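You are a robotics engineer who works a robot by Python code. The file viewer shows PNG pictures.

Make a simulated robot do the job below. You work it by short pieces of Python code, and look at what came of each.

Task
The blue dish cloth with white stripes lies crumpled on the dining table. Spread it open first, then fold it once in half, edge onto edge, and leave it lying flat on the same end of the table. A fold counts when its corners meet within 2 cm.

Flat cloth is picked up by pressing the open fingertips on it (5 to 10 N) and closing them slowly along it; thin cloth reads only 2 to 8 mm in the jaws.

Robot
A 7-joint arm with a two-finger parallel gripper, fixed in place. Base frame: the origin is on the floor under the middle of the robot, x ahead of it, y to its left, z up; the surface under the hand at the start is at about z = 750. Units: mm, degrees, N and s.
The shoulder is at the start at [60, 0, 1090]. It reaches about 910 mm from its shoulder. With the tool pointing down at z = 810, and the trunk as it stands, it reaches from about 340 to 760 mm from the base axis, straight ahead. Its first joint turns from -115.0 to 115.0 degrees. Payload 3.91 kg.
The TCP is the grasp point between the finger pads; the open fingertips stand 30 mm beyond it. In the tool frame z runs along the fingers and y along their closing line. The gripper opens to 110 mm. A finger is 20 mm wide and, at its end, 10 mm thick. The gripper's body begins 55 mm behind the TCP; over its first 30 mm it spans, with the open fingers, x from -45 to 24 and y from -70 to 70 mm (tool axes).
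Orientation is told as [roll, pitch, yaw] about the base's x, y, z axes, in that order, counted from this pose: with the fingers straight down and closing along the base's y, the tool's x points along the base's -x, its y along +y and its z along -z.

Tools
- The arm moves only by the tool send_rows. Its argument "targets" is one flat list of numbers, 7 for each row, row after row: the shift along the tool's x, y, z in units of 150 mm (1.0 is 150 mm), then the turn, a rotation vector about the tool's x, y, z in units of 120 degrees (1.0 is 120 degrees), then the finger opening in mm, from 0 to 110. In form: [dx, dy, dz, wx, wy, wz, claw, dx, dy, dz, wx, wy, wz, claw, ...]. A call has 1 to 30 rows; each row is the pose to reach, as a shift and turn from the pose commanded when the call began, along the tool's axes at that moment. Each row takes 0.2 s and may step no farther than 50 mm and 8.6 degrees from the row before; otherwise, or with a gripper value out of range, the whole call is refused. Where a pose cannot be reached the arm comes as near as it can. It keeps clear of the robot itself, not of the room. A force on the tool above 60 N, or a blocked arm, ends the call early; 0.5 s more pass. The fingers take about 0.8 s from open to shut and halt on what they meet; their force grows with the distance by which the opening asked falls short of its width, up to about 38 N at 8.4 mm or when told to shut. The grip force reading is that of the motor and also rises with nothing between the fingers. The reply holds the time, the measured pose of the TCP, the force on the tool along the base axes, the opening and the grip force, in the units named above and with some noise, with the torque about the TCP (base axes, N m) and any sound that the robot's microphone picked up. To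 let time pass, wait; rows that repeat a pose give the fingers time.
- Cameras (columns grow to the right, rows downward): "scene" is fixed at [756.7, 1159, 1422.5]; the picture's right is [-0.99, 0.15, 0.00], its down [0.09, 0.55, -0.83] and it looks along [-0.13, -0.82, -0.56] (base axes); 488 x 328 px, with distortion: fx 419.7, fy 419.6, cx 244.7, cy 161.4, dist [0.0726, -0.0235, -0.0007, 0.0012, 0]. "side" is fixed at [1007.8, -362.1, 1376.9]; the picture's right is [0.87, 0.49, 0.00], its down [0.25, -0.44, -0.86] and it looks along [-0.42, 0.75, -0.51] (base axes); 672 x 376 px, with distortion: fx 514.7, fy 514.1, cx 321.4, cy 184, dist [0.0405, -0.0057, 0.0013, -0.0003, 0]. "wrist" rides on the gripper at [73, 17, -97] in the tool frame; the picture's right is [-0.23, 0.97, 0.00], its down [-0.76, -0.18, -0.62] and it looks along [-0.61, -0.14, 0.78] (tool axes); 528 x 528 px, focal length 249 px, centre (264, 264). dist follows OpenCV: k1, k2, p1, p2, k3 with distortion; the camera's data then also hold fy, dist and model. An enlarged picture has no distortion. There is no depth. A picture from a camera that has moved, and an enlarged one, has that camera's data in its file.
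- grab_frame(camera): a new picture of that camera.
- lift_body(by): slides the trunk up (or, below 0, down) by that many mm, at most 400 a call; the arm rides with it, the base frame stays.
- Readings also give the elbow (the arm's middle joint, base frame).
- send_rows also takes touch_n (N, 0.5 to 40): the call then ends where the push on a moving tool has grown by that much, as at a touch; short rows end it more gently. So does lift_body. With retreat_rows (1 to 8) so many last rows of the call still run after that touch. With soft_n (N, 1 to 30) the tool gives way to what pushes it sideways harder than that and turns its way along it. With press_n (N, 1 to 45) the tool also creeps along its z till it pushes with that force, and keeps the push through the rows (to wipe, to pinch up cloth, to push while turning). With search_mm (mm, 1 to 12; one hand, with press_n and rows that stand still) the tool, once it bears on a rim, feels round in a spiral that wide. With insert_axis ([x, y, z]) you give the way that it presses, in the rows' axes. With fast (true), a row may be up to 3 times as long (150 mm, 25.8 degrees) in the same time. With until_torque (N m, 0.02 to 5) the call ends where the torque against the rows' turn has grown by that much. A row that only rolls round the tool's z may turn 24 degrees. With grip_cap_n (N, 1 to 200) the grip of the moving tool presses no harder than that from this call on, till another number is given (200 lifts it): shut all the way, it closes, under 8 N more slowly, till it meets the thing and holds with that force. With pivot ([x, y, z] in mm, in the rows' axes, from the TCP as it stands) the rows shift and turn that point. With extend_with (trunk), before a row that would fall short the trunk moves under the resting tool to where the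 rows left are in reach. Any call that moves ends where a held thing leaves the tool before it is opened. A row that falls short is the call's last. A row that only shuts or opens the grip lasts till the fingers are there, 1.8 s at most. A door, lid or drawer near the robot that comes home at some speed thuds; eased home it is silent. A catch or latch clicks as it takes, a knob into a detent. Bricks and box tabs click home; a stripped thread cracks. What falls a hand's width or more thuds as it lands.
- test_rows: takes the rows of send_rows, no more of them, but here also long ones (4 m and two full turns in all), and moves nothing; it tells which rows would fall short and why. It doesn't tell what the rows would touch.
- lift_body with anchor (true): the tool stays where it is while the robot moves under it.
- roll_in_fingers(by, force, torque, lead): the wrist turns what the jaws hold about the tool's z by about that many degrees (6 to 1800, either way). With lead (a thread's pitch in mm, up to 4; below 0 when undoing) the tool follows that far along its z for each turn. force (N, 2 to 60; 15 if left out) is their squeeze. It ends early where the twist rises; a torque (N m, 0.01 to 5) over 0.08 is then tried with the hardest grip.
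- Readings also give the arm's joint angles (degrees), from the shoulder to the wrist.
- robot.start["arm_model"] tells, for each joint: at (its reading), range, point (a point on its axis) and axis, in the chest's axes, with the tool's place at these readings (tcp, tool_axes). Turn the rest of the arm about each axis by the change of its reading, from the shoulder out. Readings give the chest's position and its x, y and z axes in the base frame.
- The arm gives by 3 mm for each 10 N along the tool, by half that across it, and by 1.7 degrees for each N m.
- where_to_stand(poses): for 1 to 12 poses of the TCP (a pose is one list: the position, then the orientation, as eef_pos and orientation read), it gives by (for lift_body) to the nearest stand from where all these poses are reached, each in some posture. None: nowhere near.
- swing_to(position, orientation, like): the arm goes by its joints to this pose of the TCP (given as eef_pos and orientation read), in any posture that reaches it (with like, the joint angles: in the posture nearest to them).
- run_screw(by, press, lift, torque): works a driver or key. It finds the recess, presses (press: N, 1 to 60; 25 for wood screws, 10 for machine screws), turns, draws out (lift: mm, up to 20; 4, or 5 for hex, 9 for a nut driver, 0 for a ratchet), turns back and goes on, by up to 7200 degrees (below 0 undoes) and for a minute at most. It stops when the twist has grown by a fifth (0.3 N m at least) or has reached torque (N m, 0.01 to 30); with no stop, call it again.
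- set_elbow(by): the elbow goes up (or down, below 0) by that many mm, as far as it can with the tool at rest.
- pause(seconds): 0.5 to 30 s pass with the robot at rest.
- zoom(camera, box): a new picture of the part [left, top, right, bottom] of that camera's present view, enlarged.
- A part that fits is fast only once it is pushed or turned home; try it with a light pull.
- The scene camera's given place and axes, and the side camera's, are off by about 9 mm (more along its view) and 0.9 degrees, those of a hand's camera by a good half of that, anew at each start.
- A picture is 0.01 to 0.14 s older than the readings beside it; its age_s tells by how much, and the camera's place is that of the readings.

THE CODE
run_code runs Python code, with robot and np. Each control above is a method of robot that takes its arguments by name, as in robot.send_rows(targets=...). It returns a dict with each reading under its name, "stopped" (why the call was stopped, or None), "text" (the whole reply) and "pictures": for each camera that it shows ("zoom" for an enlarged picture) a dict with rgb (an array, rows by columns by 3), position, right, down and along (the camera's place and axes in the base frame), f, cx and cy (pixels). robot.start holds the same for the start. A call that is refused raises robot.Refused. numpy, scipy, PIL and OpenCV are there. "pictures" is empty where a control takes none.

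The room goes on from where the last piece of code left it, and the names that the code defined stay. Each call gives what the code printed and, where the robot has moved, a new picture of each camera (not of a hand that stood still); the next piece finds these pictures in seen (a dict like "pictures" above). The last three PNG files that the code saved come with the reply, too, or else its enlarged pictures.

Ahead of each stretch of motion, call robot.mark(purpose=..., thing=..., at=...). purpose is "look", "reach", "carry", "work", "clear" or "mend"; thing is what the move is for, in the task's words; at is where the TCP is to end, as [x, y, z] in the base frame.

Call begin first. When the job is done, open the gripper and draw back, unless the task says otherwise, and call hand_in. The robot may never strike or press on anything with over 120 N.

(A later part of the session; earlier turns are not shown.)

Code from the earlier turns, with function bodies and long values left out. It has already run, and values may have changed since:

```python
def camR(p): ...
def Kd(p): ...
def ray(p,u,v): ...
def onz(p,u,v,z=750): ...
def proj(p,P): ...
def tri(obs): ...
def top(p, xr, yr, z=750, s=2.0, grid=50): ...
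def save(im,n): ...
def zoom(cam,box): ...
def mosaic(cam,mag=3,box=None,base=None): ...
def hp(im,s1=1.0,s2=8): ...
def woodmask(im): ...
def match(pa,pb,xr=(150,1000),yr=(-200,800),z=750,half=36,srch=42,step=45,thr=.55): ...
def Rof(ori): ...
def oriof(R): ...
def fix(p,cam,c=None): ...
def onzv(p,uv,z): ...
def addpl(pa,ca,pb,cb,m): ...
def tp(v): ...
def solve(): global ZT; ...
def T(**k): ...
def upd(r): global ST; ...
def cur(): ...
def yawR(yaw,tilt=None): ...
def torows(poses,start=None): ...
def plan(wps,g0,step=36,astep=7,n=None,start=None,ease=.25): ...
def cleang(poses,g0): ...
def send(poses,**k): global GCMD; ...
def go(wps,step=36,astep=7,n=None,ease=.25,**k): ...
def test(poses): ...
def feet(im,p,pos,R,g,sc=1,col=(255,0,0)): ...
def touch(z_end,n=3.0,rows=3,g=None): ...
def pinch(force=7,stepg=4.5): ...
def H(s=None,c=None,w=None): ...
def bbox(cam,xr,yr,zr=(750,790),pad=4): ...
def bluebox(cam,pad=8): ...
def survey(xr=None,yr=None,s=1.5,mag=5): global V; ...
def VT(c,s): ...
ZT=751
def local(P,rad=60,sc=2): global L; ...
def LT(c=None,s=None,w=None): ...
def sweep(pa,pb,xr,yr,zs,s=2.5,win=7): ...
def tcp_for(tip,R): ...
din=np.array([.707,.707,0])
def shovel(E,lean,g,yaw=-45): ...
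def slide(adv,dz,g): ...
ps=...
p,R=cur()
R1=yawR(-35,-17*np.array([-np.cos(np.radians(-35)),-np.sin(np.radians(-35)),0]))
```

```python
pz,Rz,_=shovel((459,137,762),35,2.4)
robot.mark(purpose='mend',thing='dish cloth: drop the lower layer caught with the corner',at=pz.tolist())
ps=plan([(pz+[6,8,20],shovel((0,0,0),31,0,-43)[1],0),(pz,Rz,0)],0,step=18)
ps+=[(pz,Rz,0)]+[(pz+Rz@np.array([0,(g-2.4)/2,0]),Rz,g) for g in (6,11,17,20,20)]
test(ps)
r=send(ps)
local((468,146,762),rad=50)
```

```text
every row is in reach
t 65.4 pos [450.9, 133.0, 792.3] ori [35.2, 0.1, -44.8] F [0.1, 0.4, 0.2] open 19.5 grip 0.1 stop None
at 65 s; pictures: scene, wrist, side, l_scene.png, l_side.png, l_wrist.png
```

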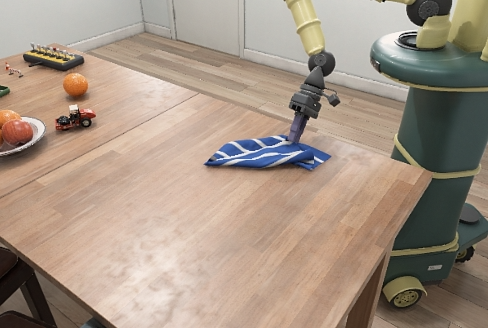

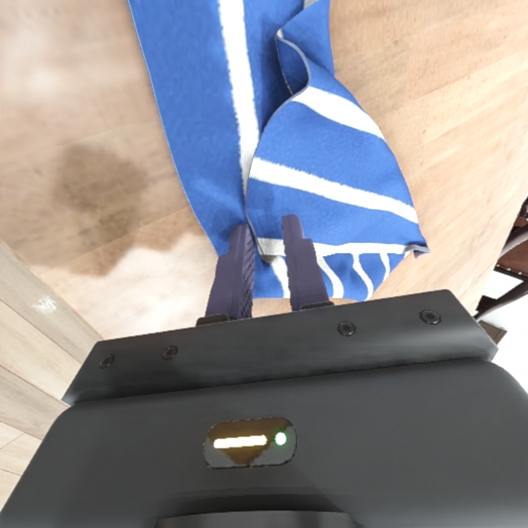

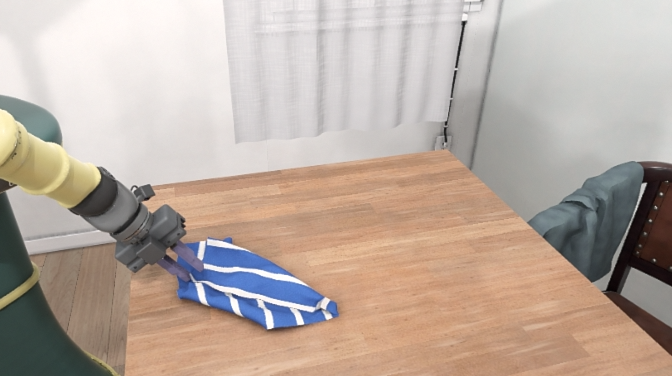

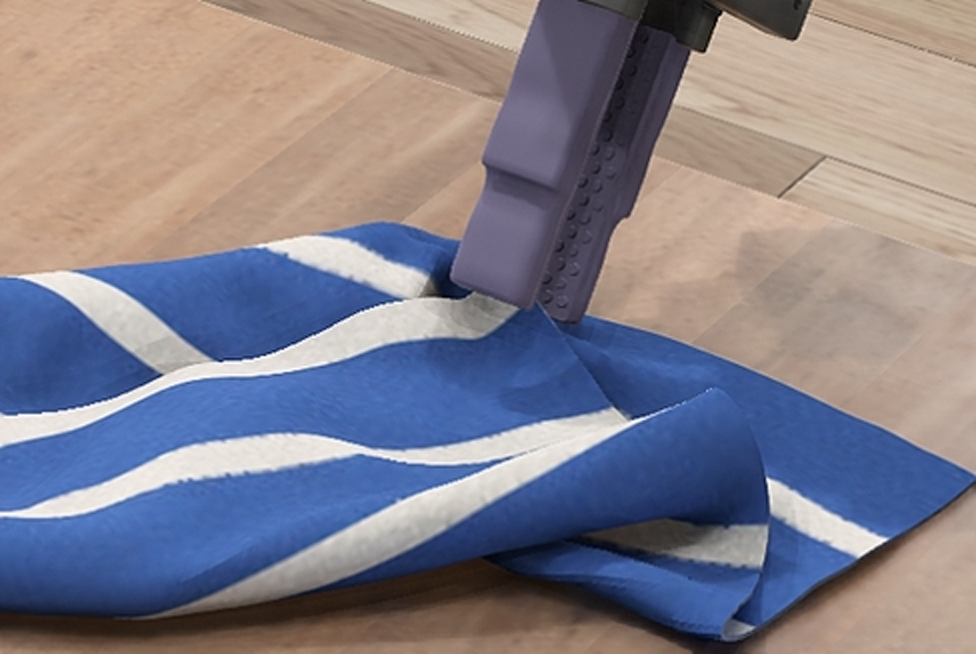

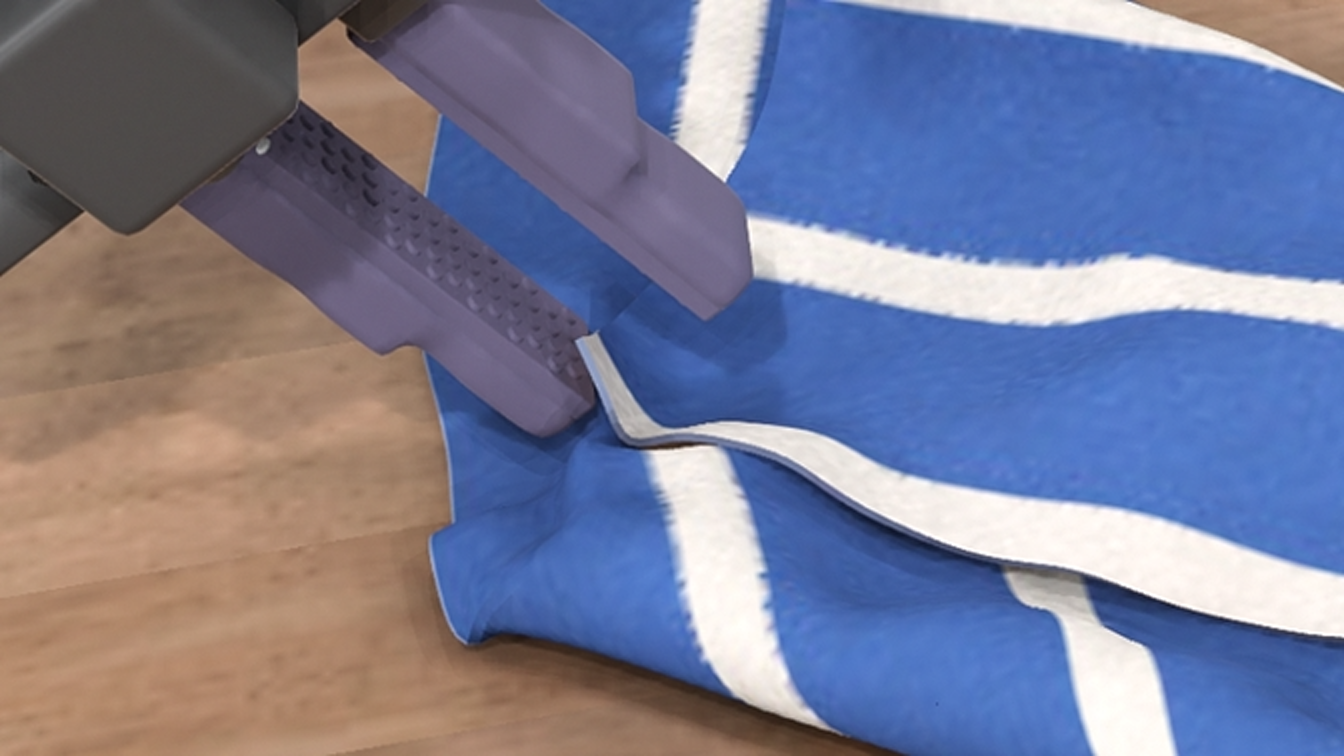

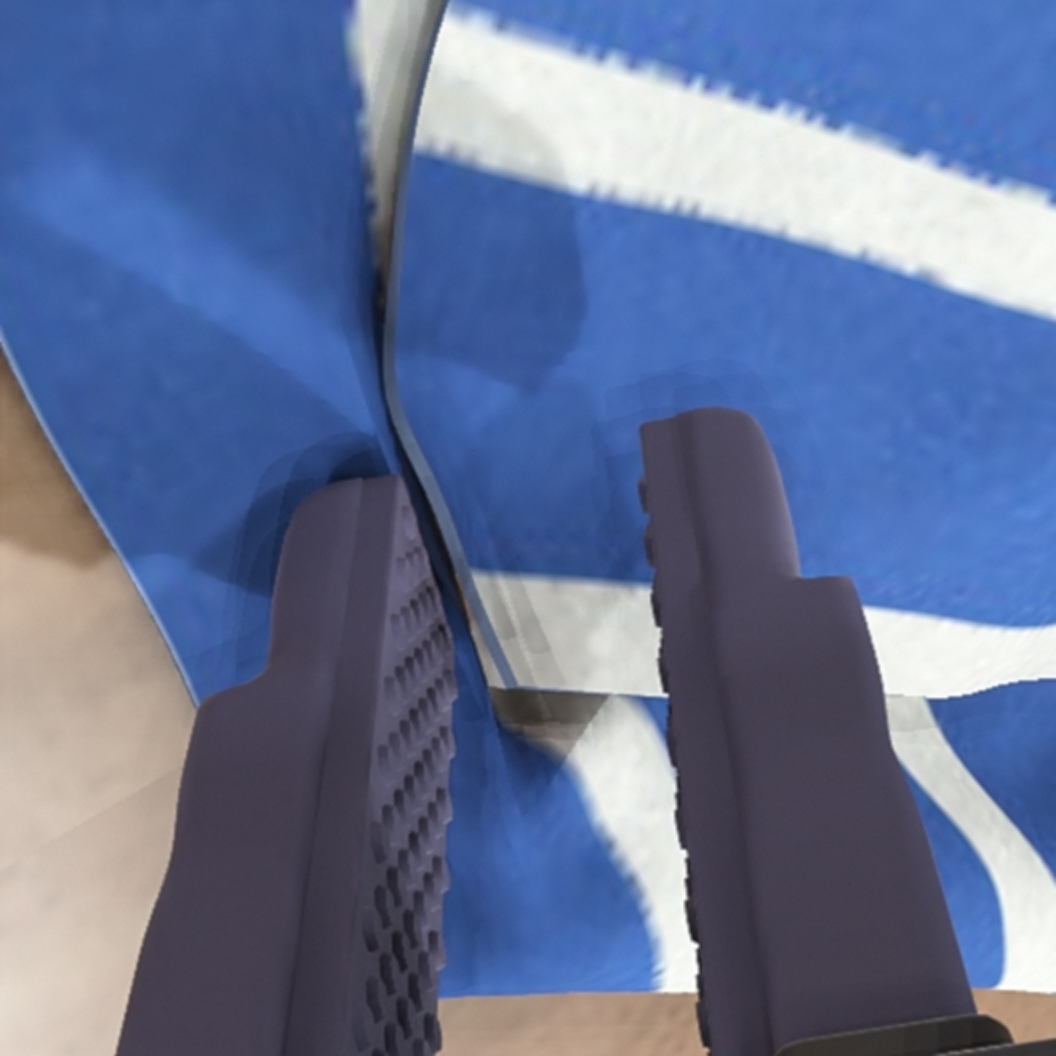

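```python
p,R=cur()
def intool(X): return R.T@(X-p)
for n,o in dict(D=LT(None,(579,340),(518,690)),D10=LT(None,(596,333),(470,572)),kink=LT(None,(632,441),(612,693)),edge_far=LT(None,(594,402),(455,655)),inner_far=LT(None,(708,319),(660,615)),inner_near=LT((533,307),None,(641,425))).items():
    print(n,o,intool(o[0]))
xr,yr=(430,500),(105,175)
zs_,sc_=sweep(L['side'],L['wrist'],xr,yr,np.arange(748,780,.5),s=3,win=7)
print('y:',np.arange(172.5,105,-5))
for i in range(7,zs_.shape[0],15): print(round(xr[1]-i/3),' '.join(('%4.0f'%zs_[i,j] if sc_[i,j]>.5 else '   -') for j in range(7,zs_.shape[1],15)))
```

```text
D (array([462.7, 133.7, 776.1]), [0.1, 0.1]) [-7.9 -2.1 18.3]
D10 (array([457.8, 141.4, 769.5]), [0.1, 0.1]) [ 0.9 -4.3 24.8]
kink (array([478. , 131.4, 768.4]), [4.0, 4.0]) [-20.4   1.   29.9]
edge_far (array([463.9, 133.2, 765.1]), [0.2, 0.2]) [-9.1 -8.1 27.5]
inner_far (array([475.6, 145.2, 776.2]), [1.1, 1.1]) [-9.  12.  28.2]
inner_near (array([461.5, 159.4, 776.5]), [1.0, 1.0]) [11.  12.3 28. ]
y: [172.5 167.5 162.5 157.5 152.5 147.5 142.5 137.5 132.5 127.5 122.5 117.5 112.5 107.5]
498    -    -    -    -    -  750  754    -  766  765  765  771  772  772
493    -    -    -    -    -    -    -    -  767  767  768  771  772  777
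488  752    -    -    -    -    -  768    -  767  767  769  772  772  772
483  756  756  756    -  778  762  762    -  766  766  769  770  771    -
478  755  755  755  768    -  770  770  755    -  751  777  769  769  767
473  755  754  754  754    -  758  770    -  764    -  769  778    -    -
468  755  754  754  754  754  772  758    -    -  778  778    -  754    -
463  756  754  754  755  754    -    -    -  748  756  755    -    -    -
458    -    -    -  756    -  778    -    -  757    -    -    -    -  762
453    -    -    -    -    -    -    -    -    -    -  750  750    -    -
448    -    -    -    -    -    -  749    -    -  753  752  751    -    -
443    -  750  776  749  760    -    -    -  753  753  752  752  752  752
438  767    -    -    -  759    -    -    -  754  753  752  752  752  752
433  768  777  756  758  760  760    -    -  762  758  752  770    -  754
at 65 s; pictures: none, as the robot has not moved
```

```python
p,R=cur()
ps=[(p+R@np.array([x,y,z]),R,g) for x,y,z,g in ((-2.5,0,-2,20),(-3,-1.5,-2.2,15),(-3,-3,-2.2,10),(-3,-4,-2.2,5),(-3,-4.5,-2.2,0),(-3,-4.5,-2.2,0))]
robot.mark(purpose='mend',thing='dish cloth: grip the flap corner alone',at=ps[-1][0].tolist())
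r=send(ps)
robot.mark(purpose='work',thing='dish cloth: turn the top flap open',at=[470,165,845])
R1=shovel((0,0,0),22,0,-36)[1]
r=go([((468,163,845),R1,0)],step=18)
local((480,160,790),rad=90)
```

```text
t 67.9 pos [449.5, 124.8, 792.1] ori [34.9, 0.1, -44.9] F [-0.9, 0.5, 0.4] open 1.3 grip 36.1 stop None
t 70.3 pos [469.7, 167.6, 845.7] ori [22.5, -0.2, -36.0] F [-0.3, 0.0, 0.1] open 1.3 grip 36.2 stop None
at 70 s; pictures: scene, wrist, side, l_scene.png, l_side.png, l_wrist.png
```

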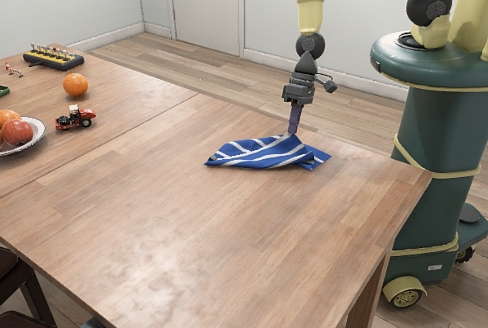

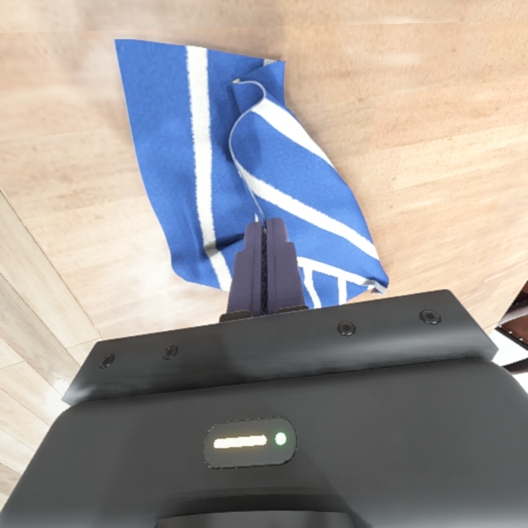

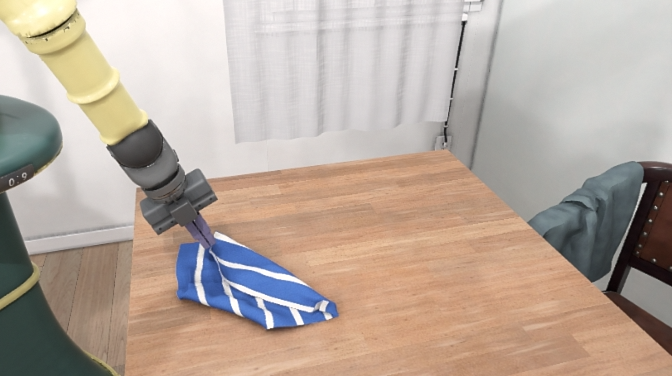

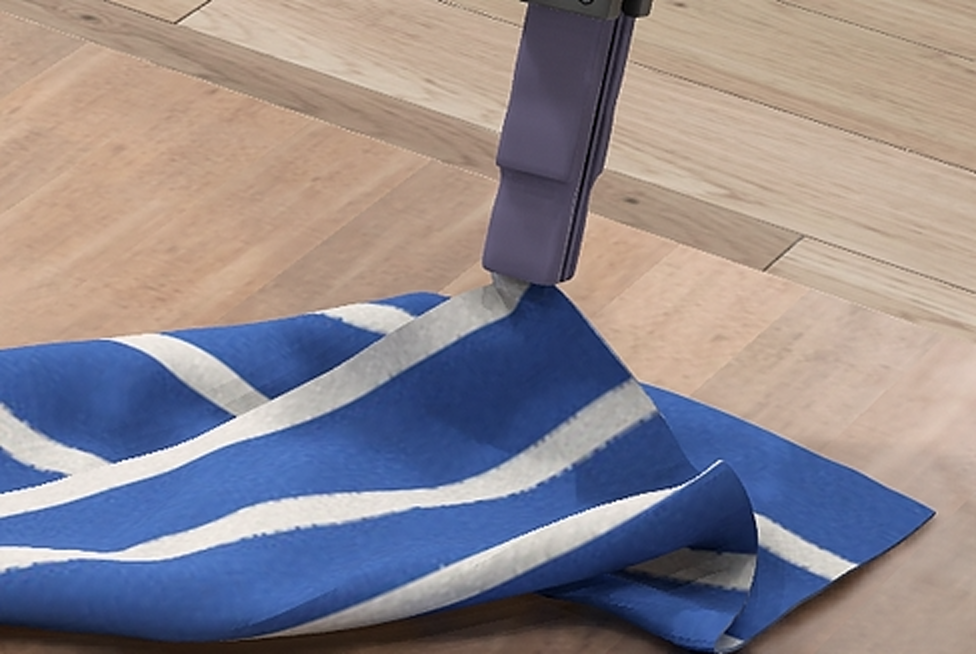

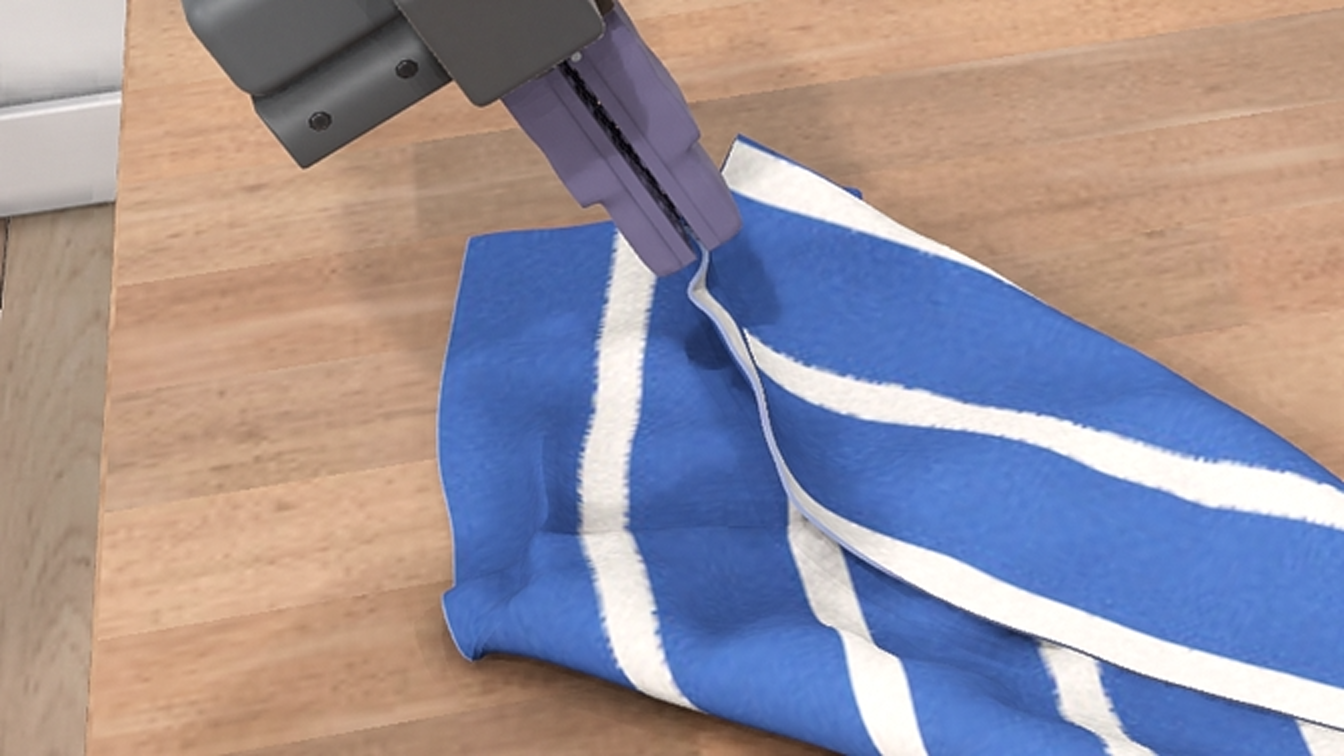

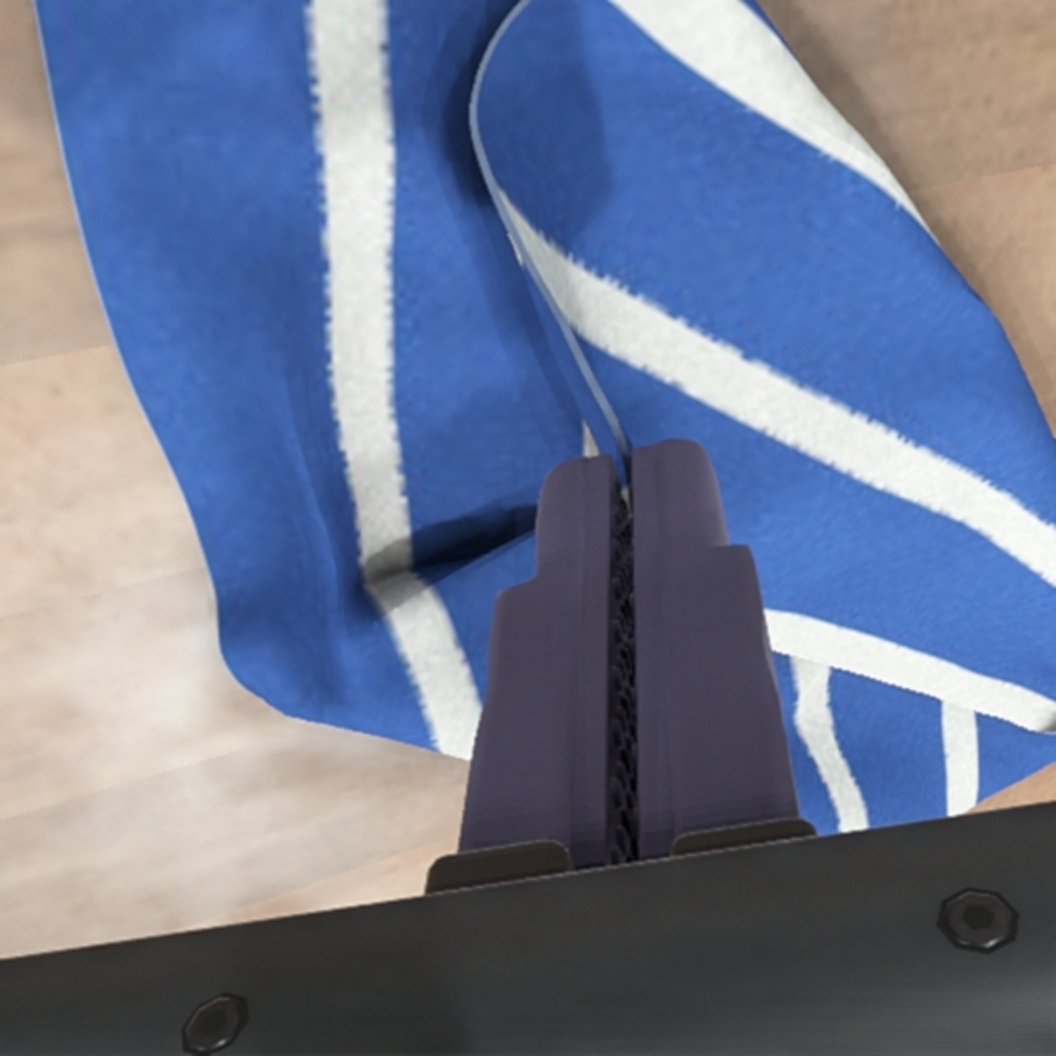

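```python
def lean(yaw,l): return shovel((0,0,0),l,0,yaw)[1]
def W(tip,R,g=0): return (tcp_for(tip,R),R,g)
ps=plan([W((505,270,862),lean(-18,10)),W((540,375,835),lean(2,0)),W((548,430,795),lean(14,-6)),W((535,480,775),lean(20,-10))],0,step=22)
test(ps); print(len(ps))
robot.mark(purpose='work',thing='dish cloth: turn the top flap open and pull it taut',at=ps[-1][0].tolist())
r=send(ps)
survey((280,780),(20,540),s=1.4)
```

```text
every row is in reach
23
t 75.7 pos [531.6, 483.4, 802.9] ori [-10.0, 0.3, 20.2] F [-0.1, 0.0, -0.1] open 1.3 grip 36.7 stop None
at 76 s; pictures: scene, wrist, side, v_scene.png, v_side.png, v_top.png
```

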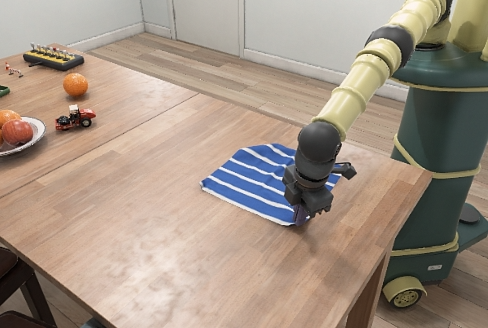

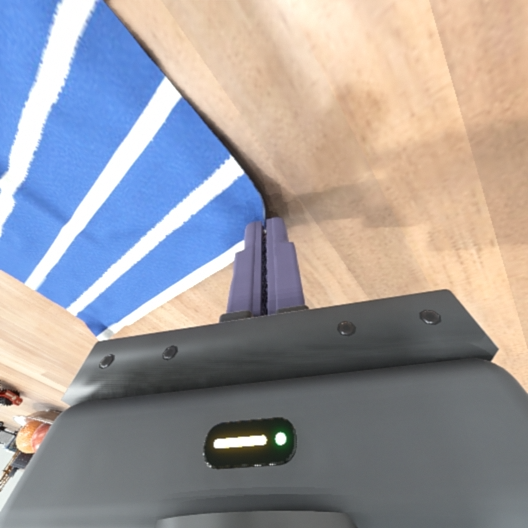

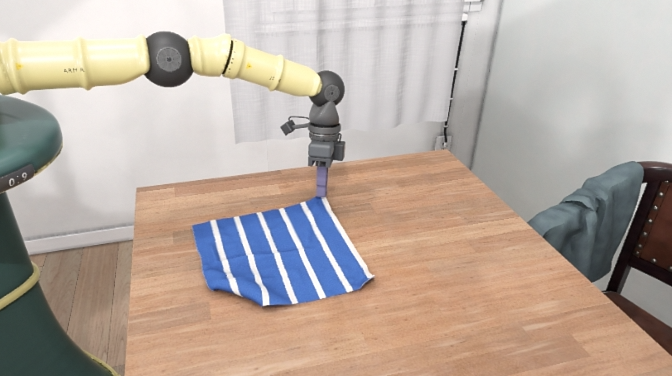

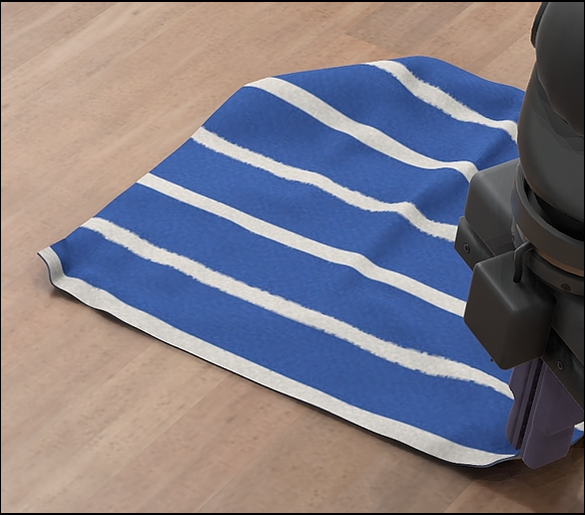

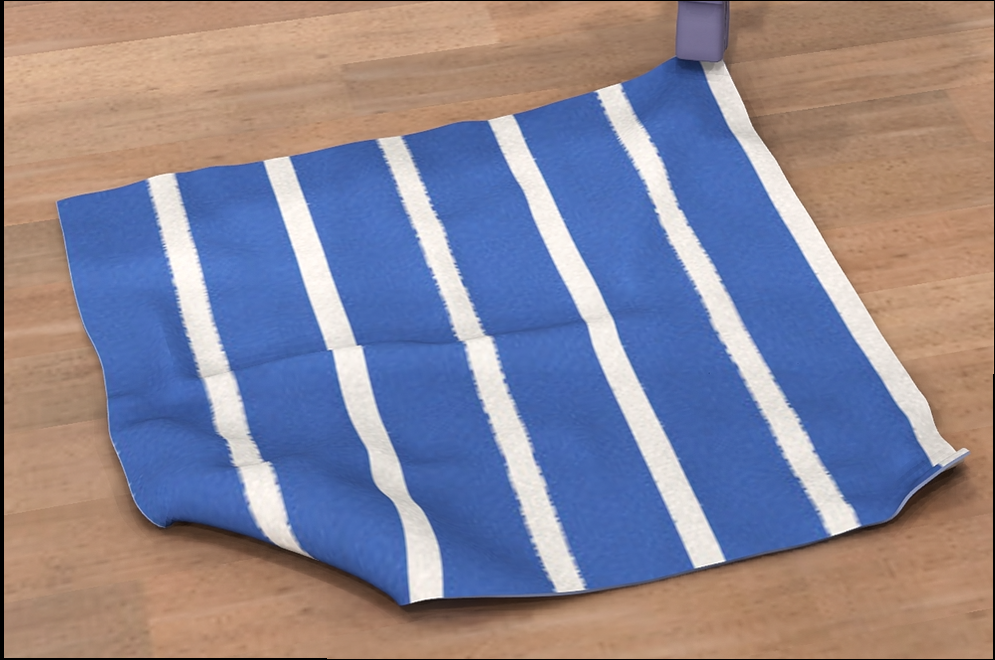

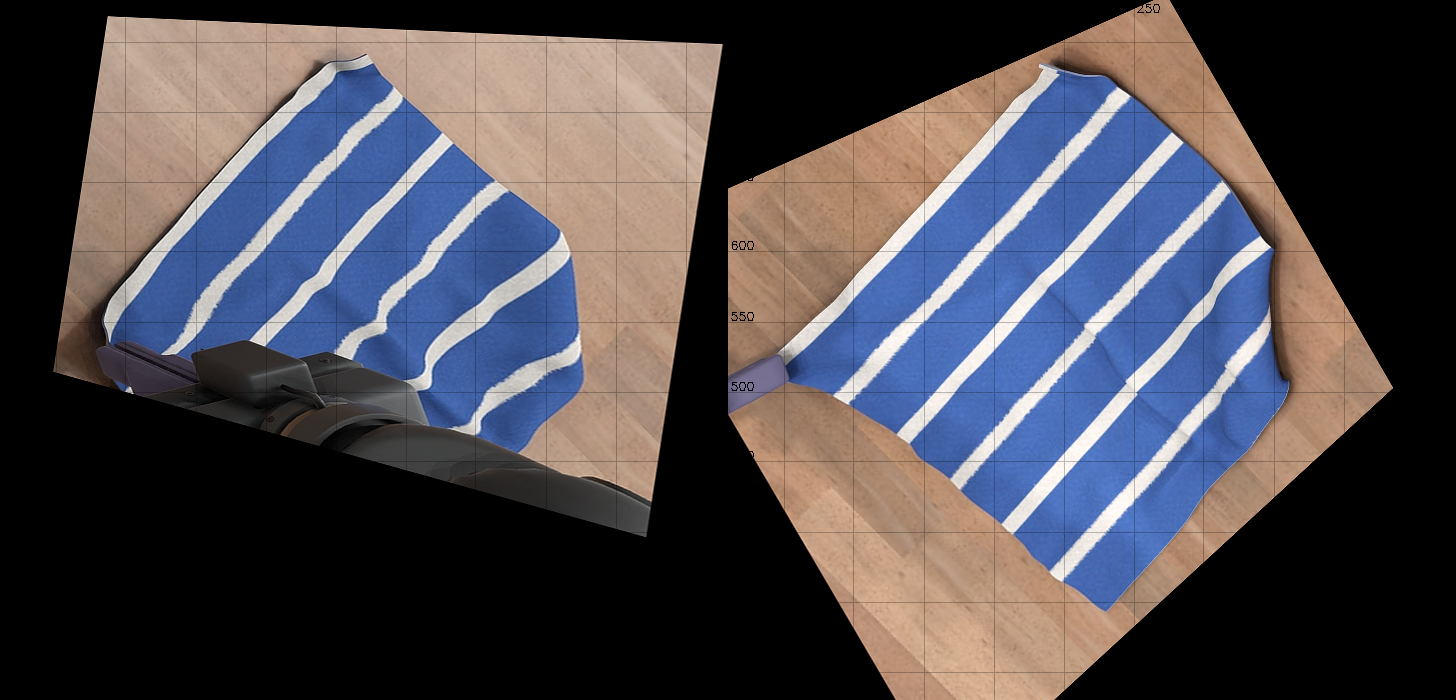

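```python
ps=plan([W((512,530,772),lean(24,-3)),W((482,585,770),lean(28,5))],0,step=14)
test(ps+[W((465,615,770),lean(28,12))]); print(len(ps))
robot.mark(purpose='work',thing='dish cloth: draw it along to roll out the tucked corner',at=ps[-1][0].tolist())
r=send(ps)
survey((240,760),(100,620),s=1.4)
```

```text
would fall short: row 5, 6, 7, 8, 9, 10, 11, 12 (row 5: the arm is stretched; short by 8.0 mm and 1.0 degrees; no clear posture reaches the last pose from here; it does with the tool turned by [28.0, -8.0, -4.0] degrees about the base axes; with extend_with the robot looks for a place from which the rows are in reach)
11
t 77.4 pos [514.4, 521.7, 801.6] ori [-4.6, 0.2, 23.1] F [-0.1, 0.0, 0.1] open 1.3 grip 36.3 stop None
at 77 s; pictures: scene, wrist, side, v_scene.png, v_side.png, v_top.png
```

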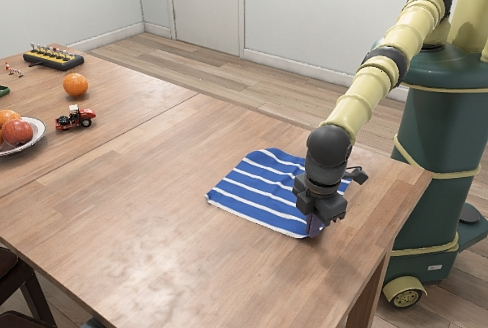

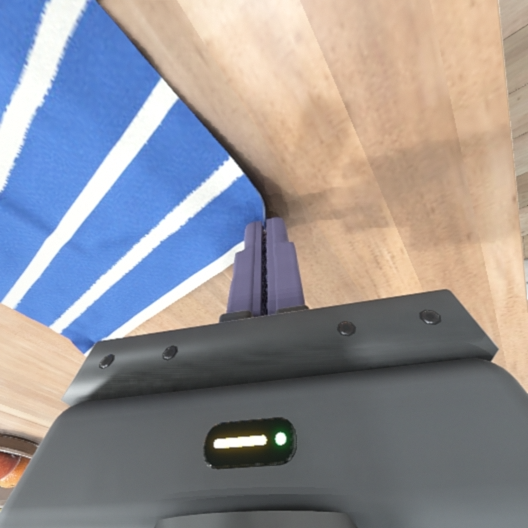

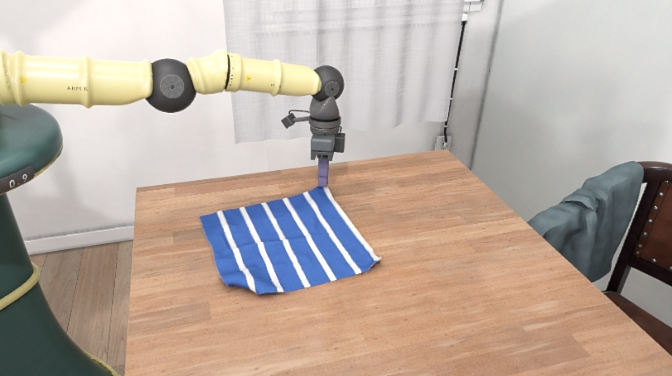

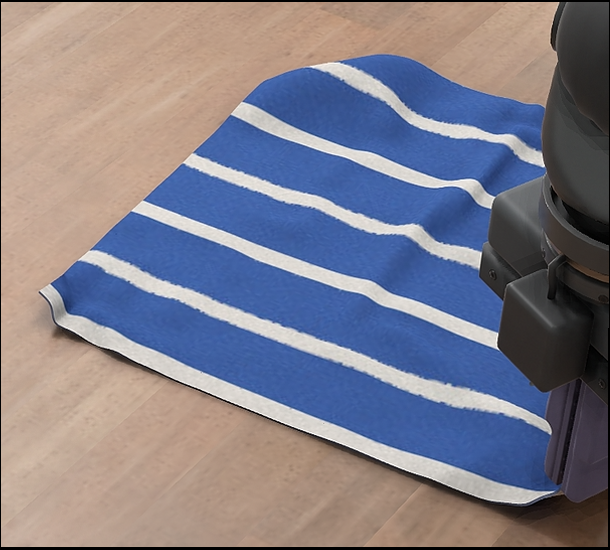

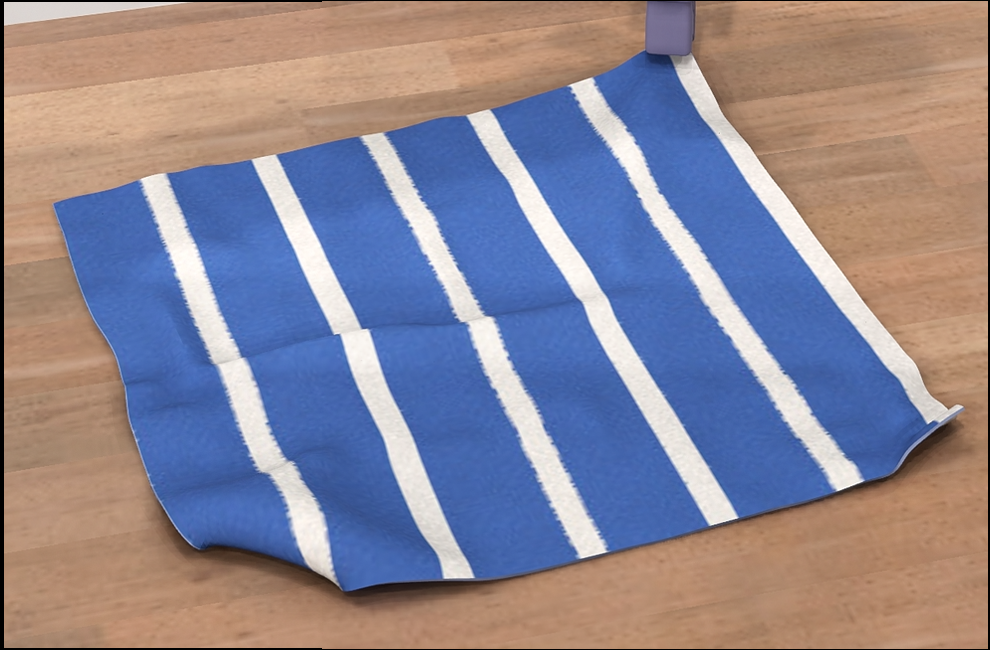

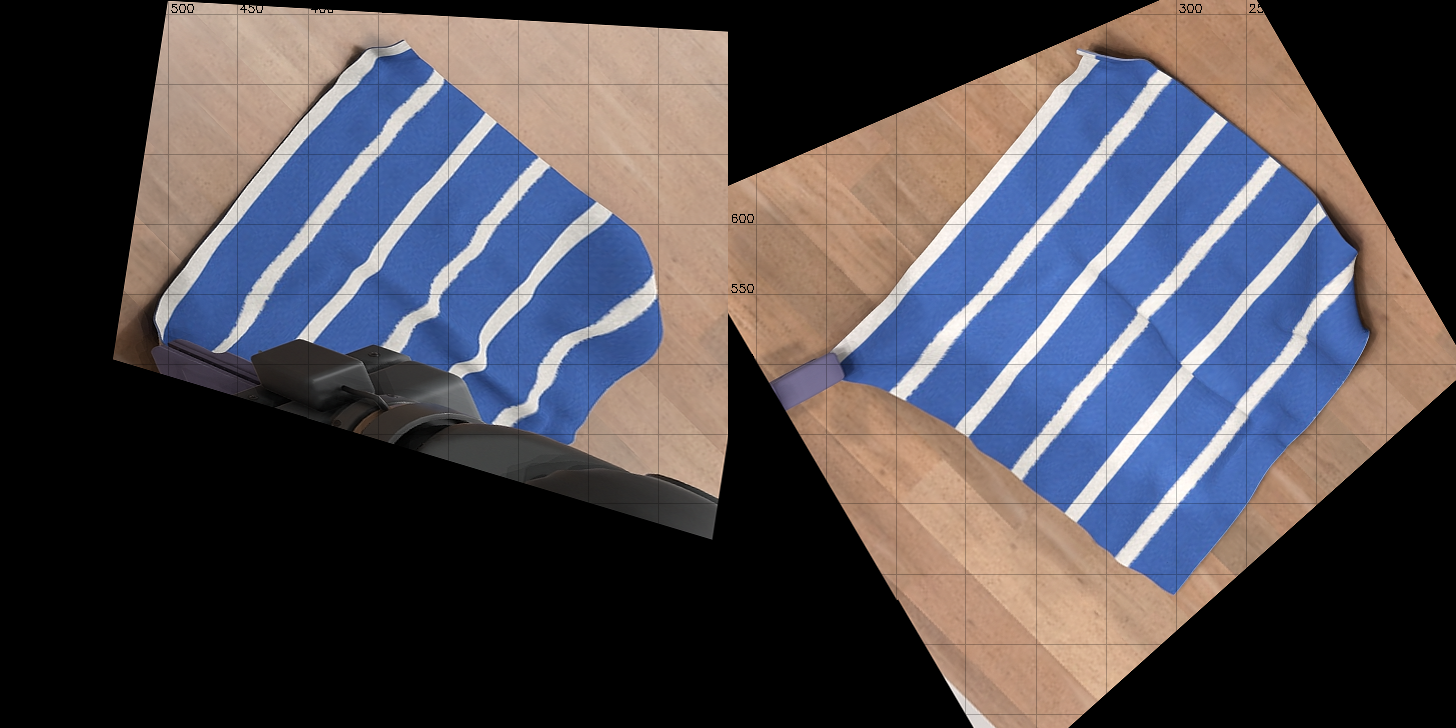

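```python
def outward(yaw,l,az):
    """fingers point towards azimuth az by l degrees"""
    a=np.radians(az); return yawR(yaw,l*np.array([np.sin(a),-np.cos(a),0]))
def ok(ps):
    t=robot.test_rows(targets=torows(ps))['text']; print(len(ps),t); return t.startswith('every row')
ps=plan([W((498,552,771),outward(26,7,35)),W((470,596,770),outward(30,15,40))],0,step=13,astep=5)
if ok(ps):
    robot.mark(purpose='work',thing='dish cloth: draw it along to roll out the tucked corner',at=ps[-1][0].tolist())
    r=send(ps)
    survey((220,740),(120,640),s=1.4)
```

```text
9 every row is in reach
t 80.1 pos [466.6, 589.4, 798.2] ori [2.8, -15.0, 29.8] F [0.9, -0.1, -0.7] open 1.3 grip 36.1 stop None
at 80 s; pictures: scene, wrist, side, v_scene.png, v_side.png, v_top.png
```

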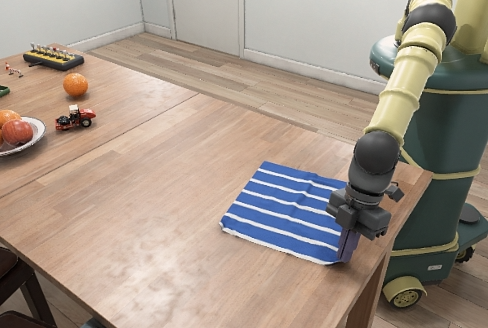

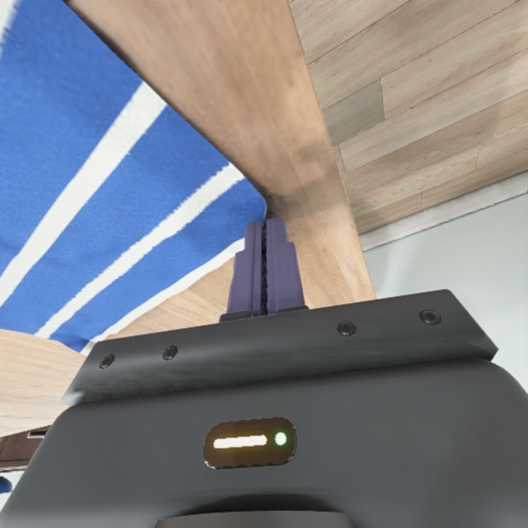

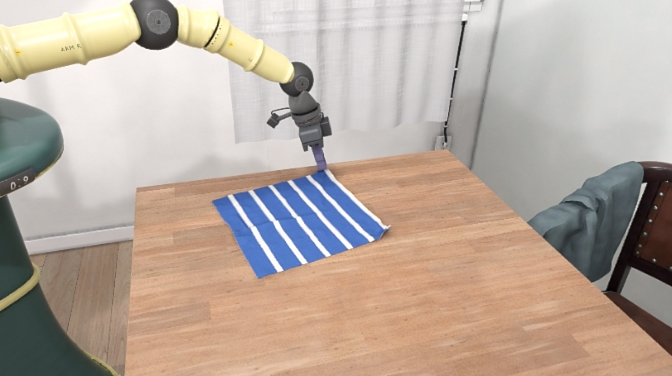

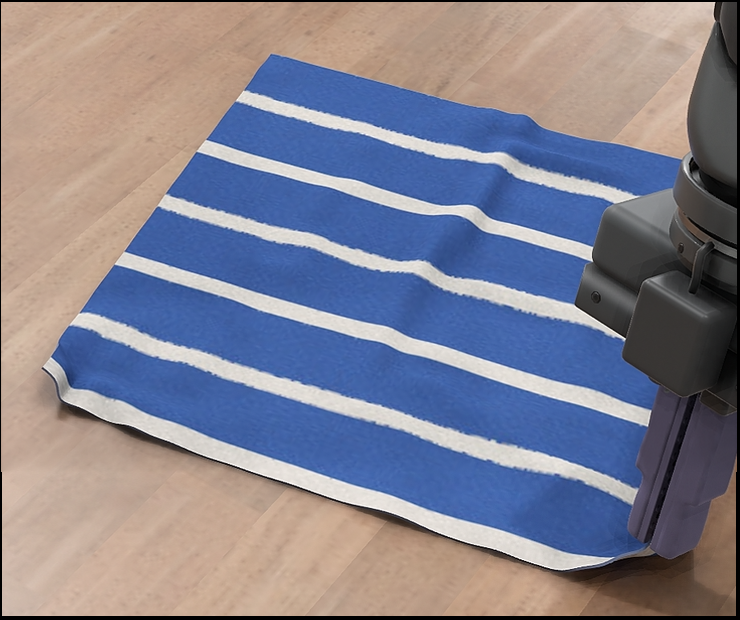

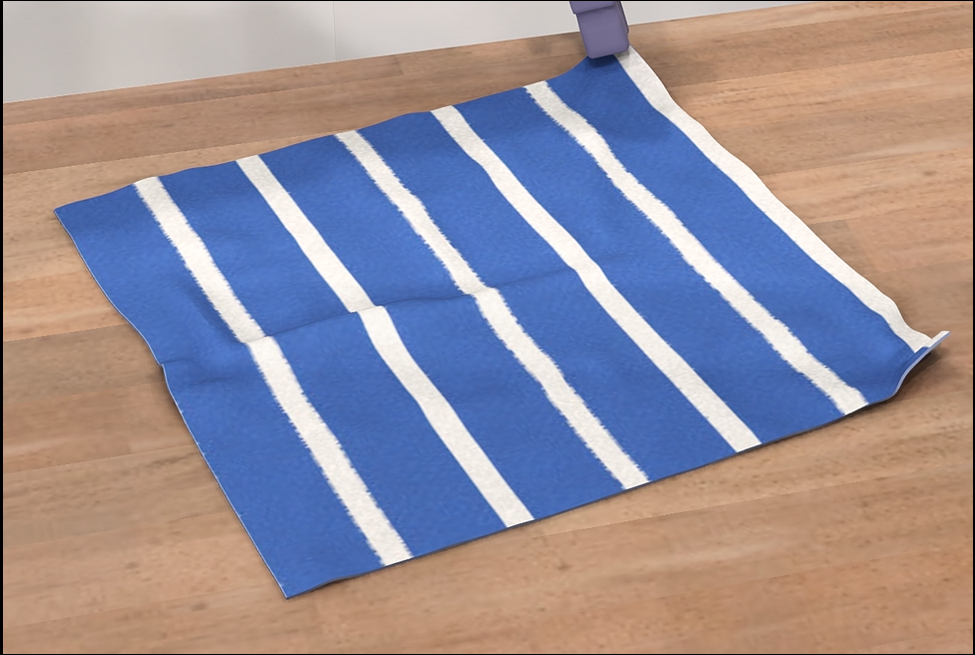

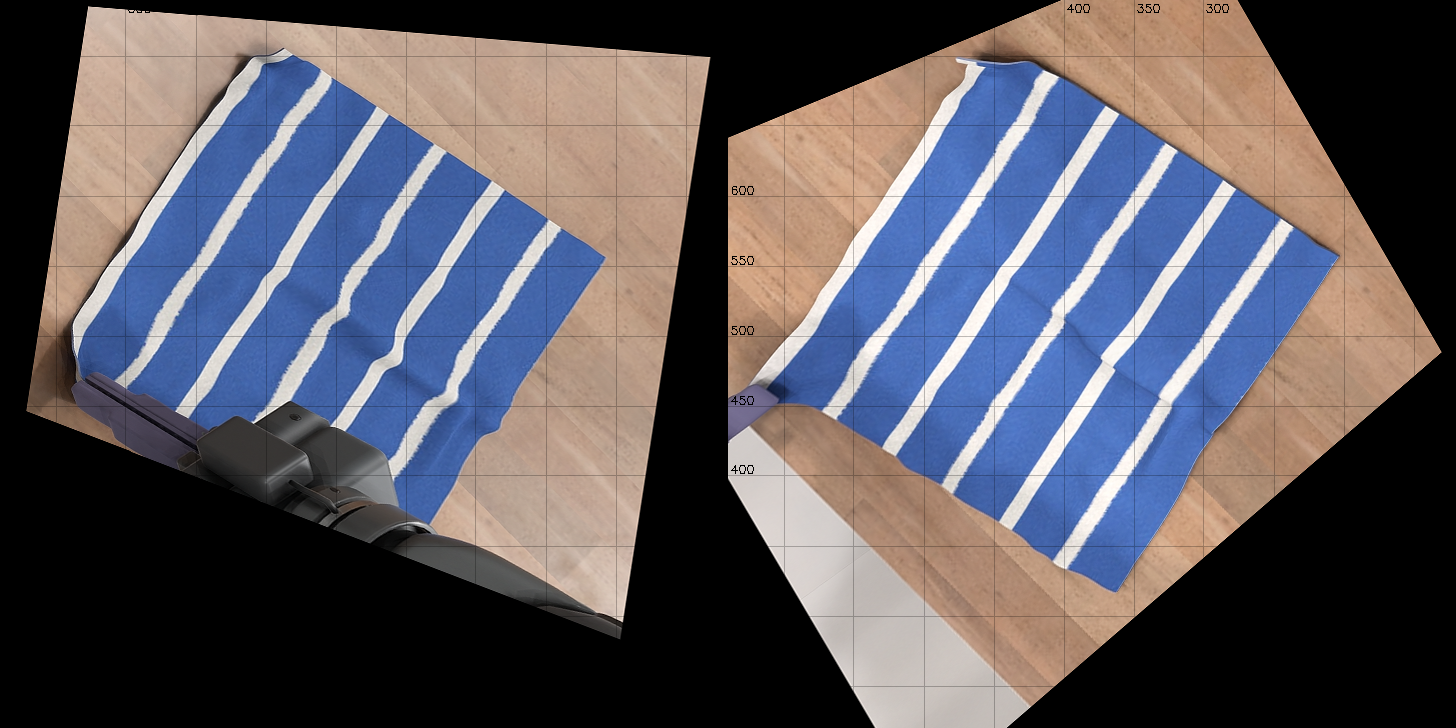

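```python
for n,c_,s_ in [('A',(272,54),(287,598)),('C',(41,368),(945,331)),('C+10',(51,358),(932,347)),('white hinge',(62,402),(898,301)),('s5 end a',(70,324),(868,403)),('s5 end b',(80,313),(843,415)),('ridge edge',(527,115),(163,365)),('ridge s2',(468,207),(383,306))]:
    print(n,VT(c_,s_))
print('B',onz(V['side'],54,209,ZT+2))
local((698,450,762),rad=60)
```

```text
A (array([555.3, 205.5, 751. ]), [0.4, 0.4])
C (array([705.9, 454.4, 769.3]), [1.1, 1.1])
C+10 (array([702.3, 446. , 766.1]), [0.6, 0.6])
white hinge (array([689.2, 468.4, 765.1]), [10.9, 10.9])
s5 end a (array([690.2, 412.6, 755. ]), [0.4, 0.4])
s5 end b (array([684.2, 403.1, 752.8]), [0.0, 0.0])
ridge edge (array([434.8, 289.7, 757.1]), [0.2, 0.2])
ridge s2 (array([489.1, 365.4, 760.9]), [2.0, 2.0])
B [317.  363.1 753. ]
at 80 s; pictures: l_scene.png, l_side.png, l_wrist.png
```

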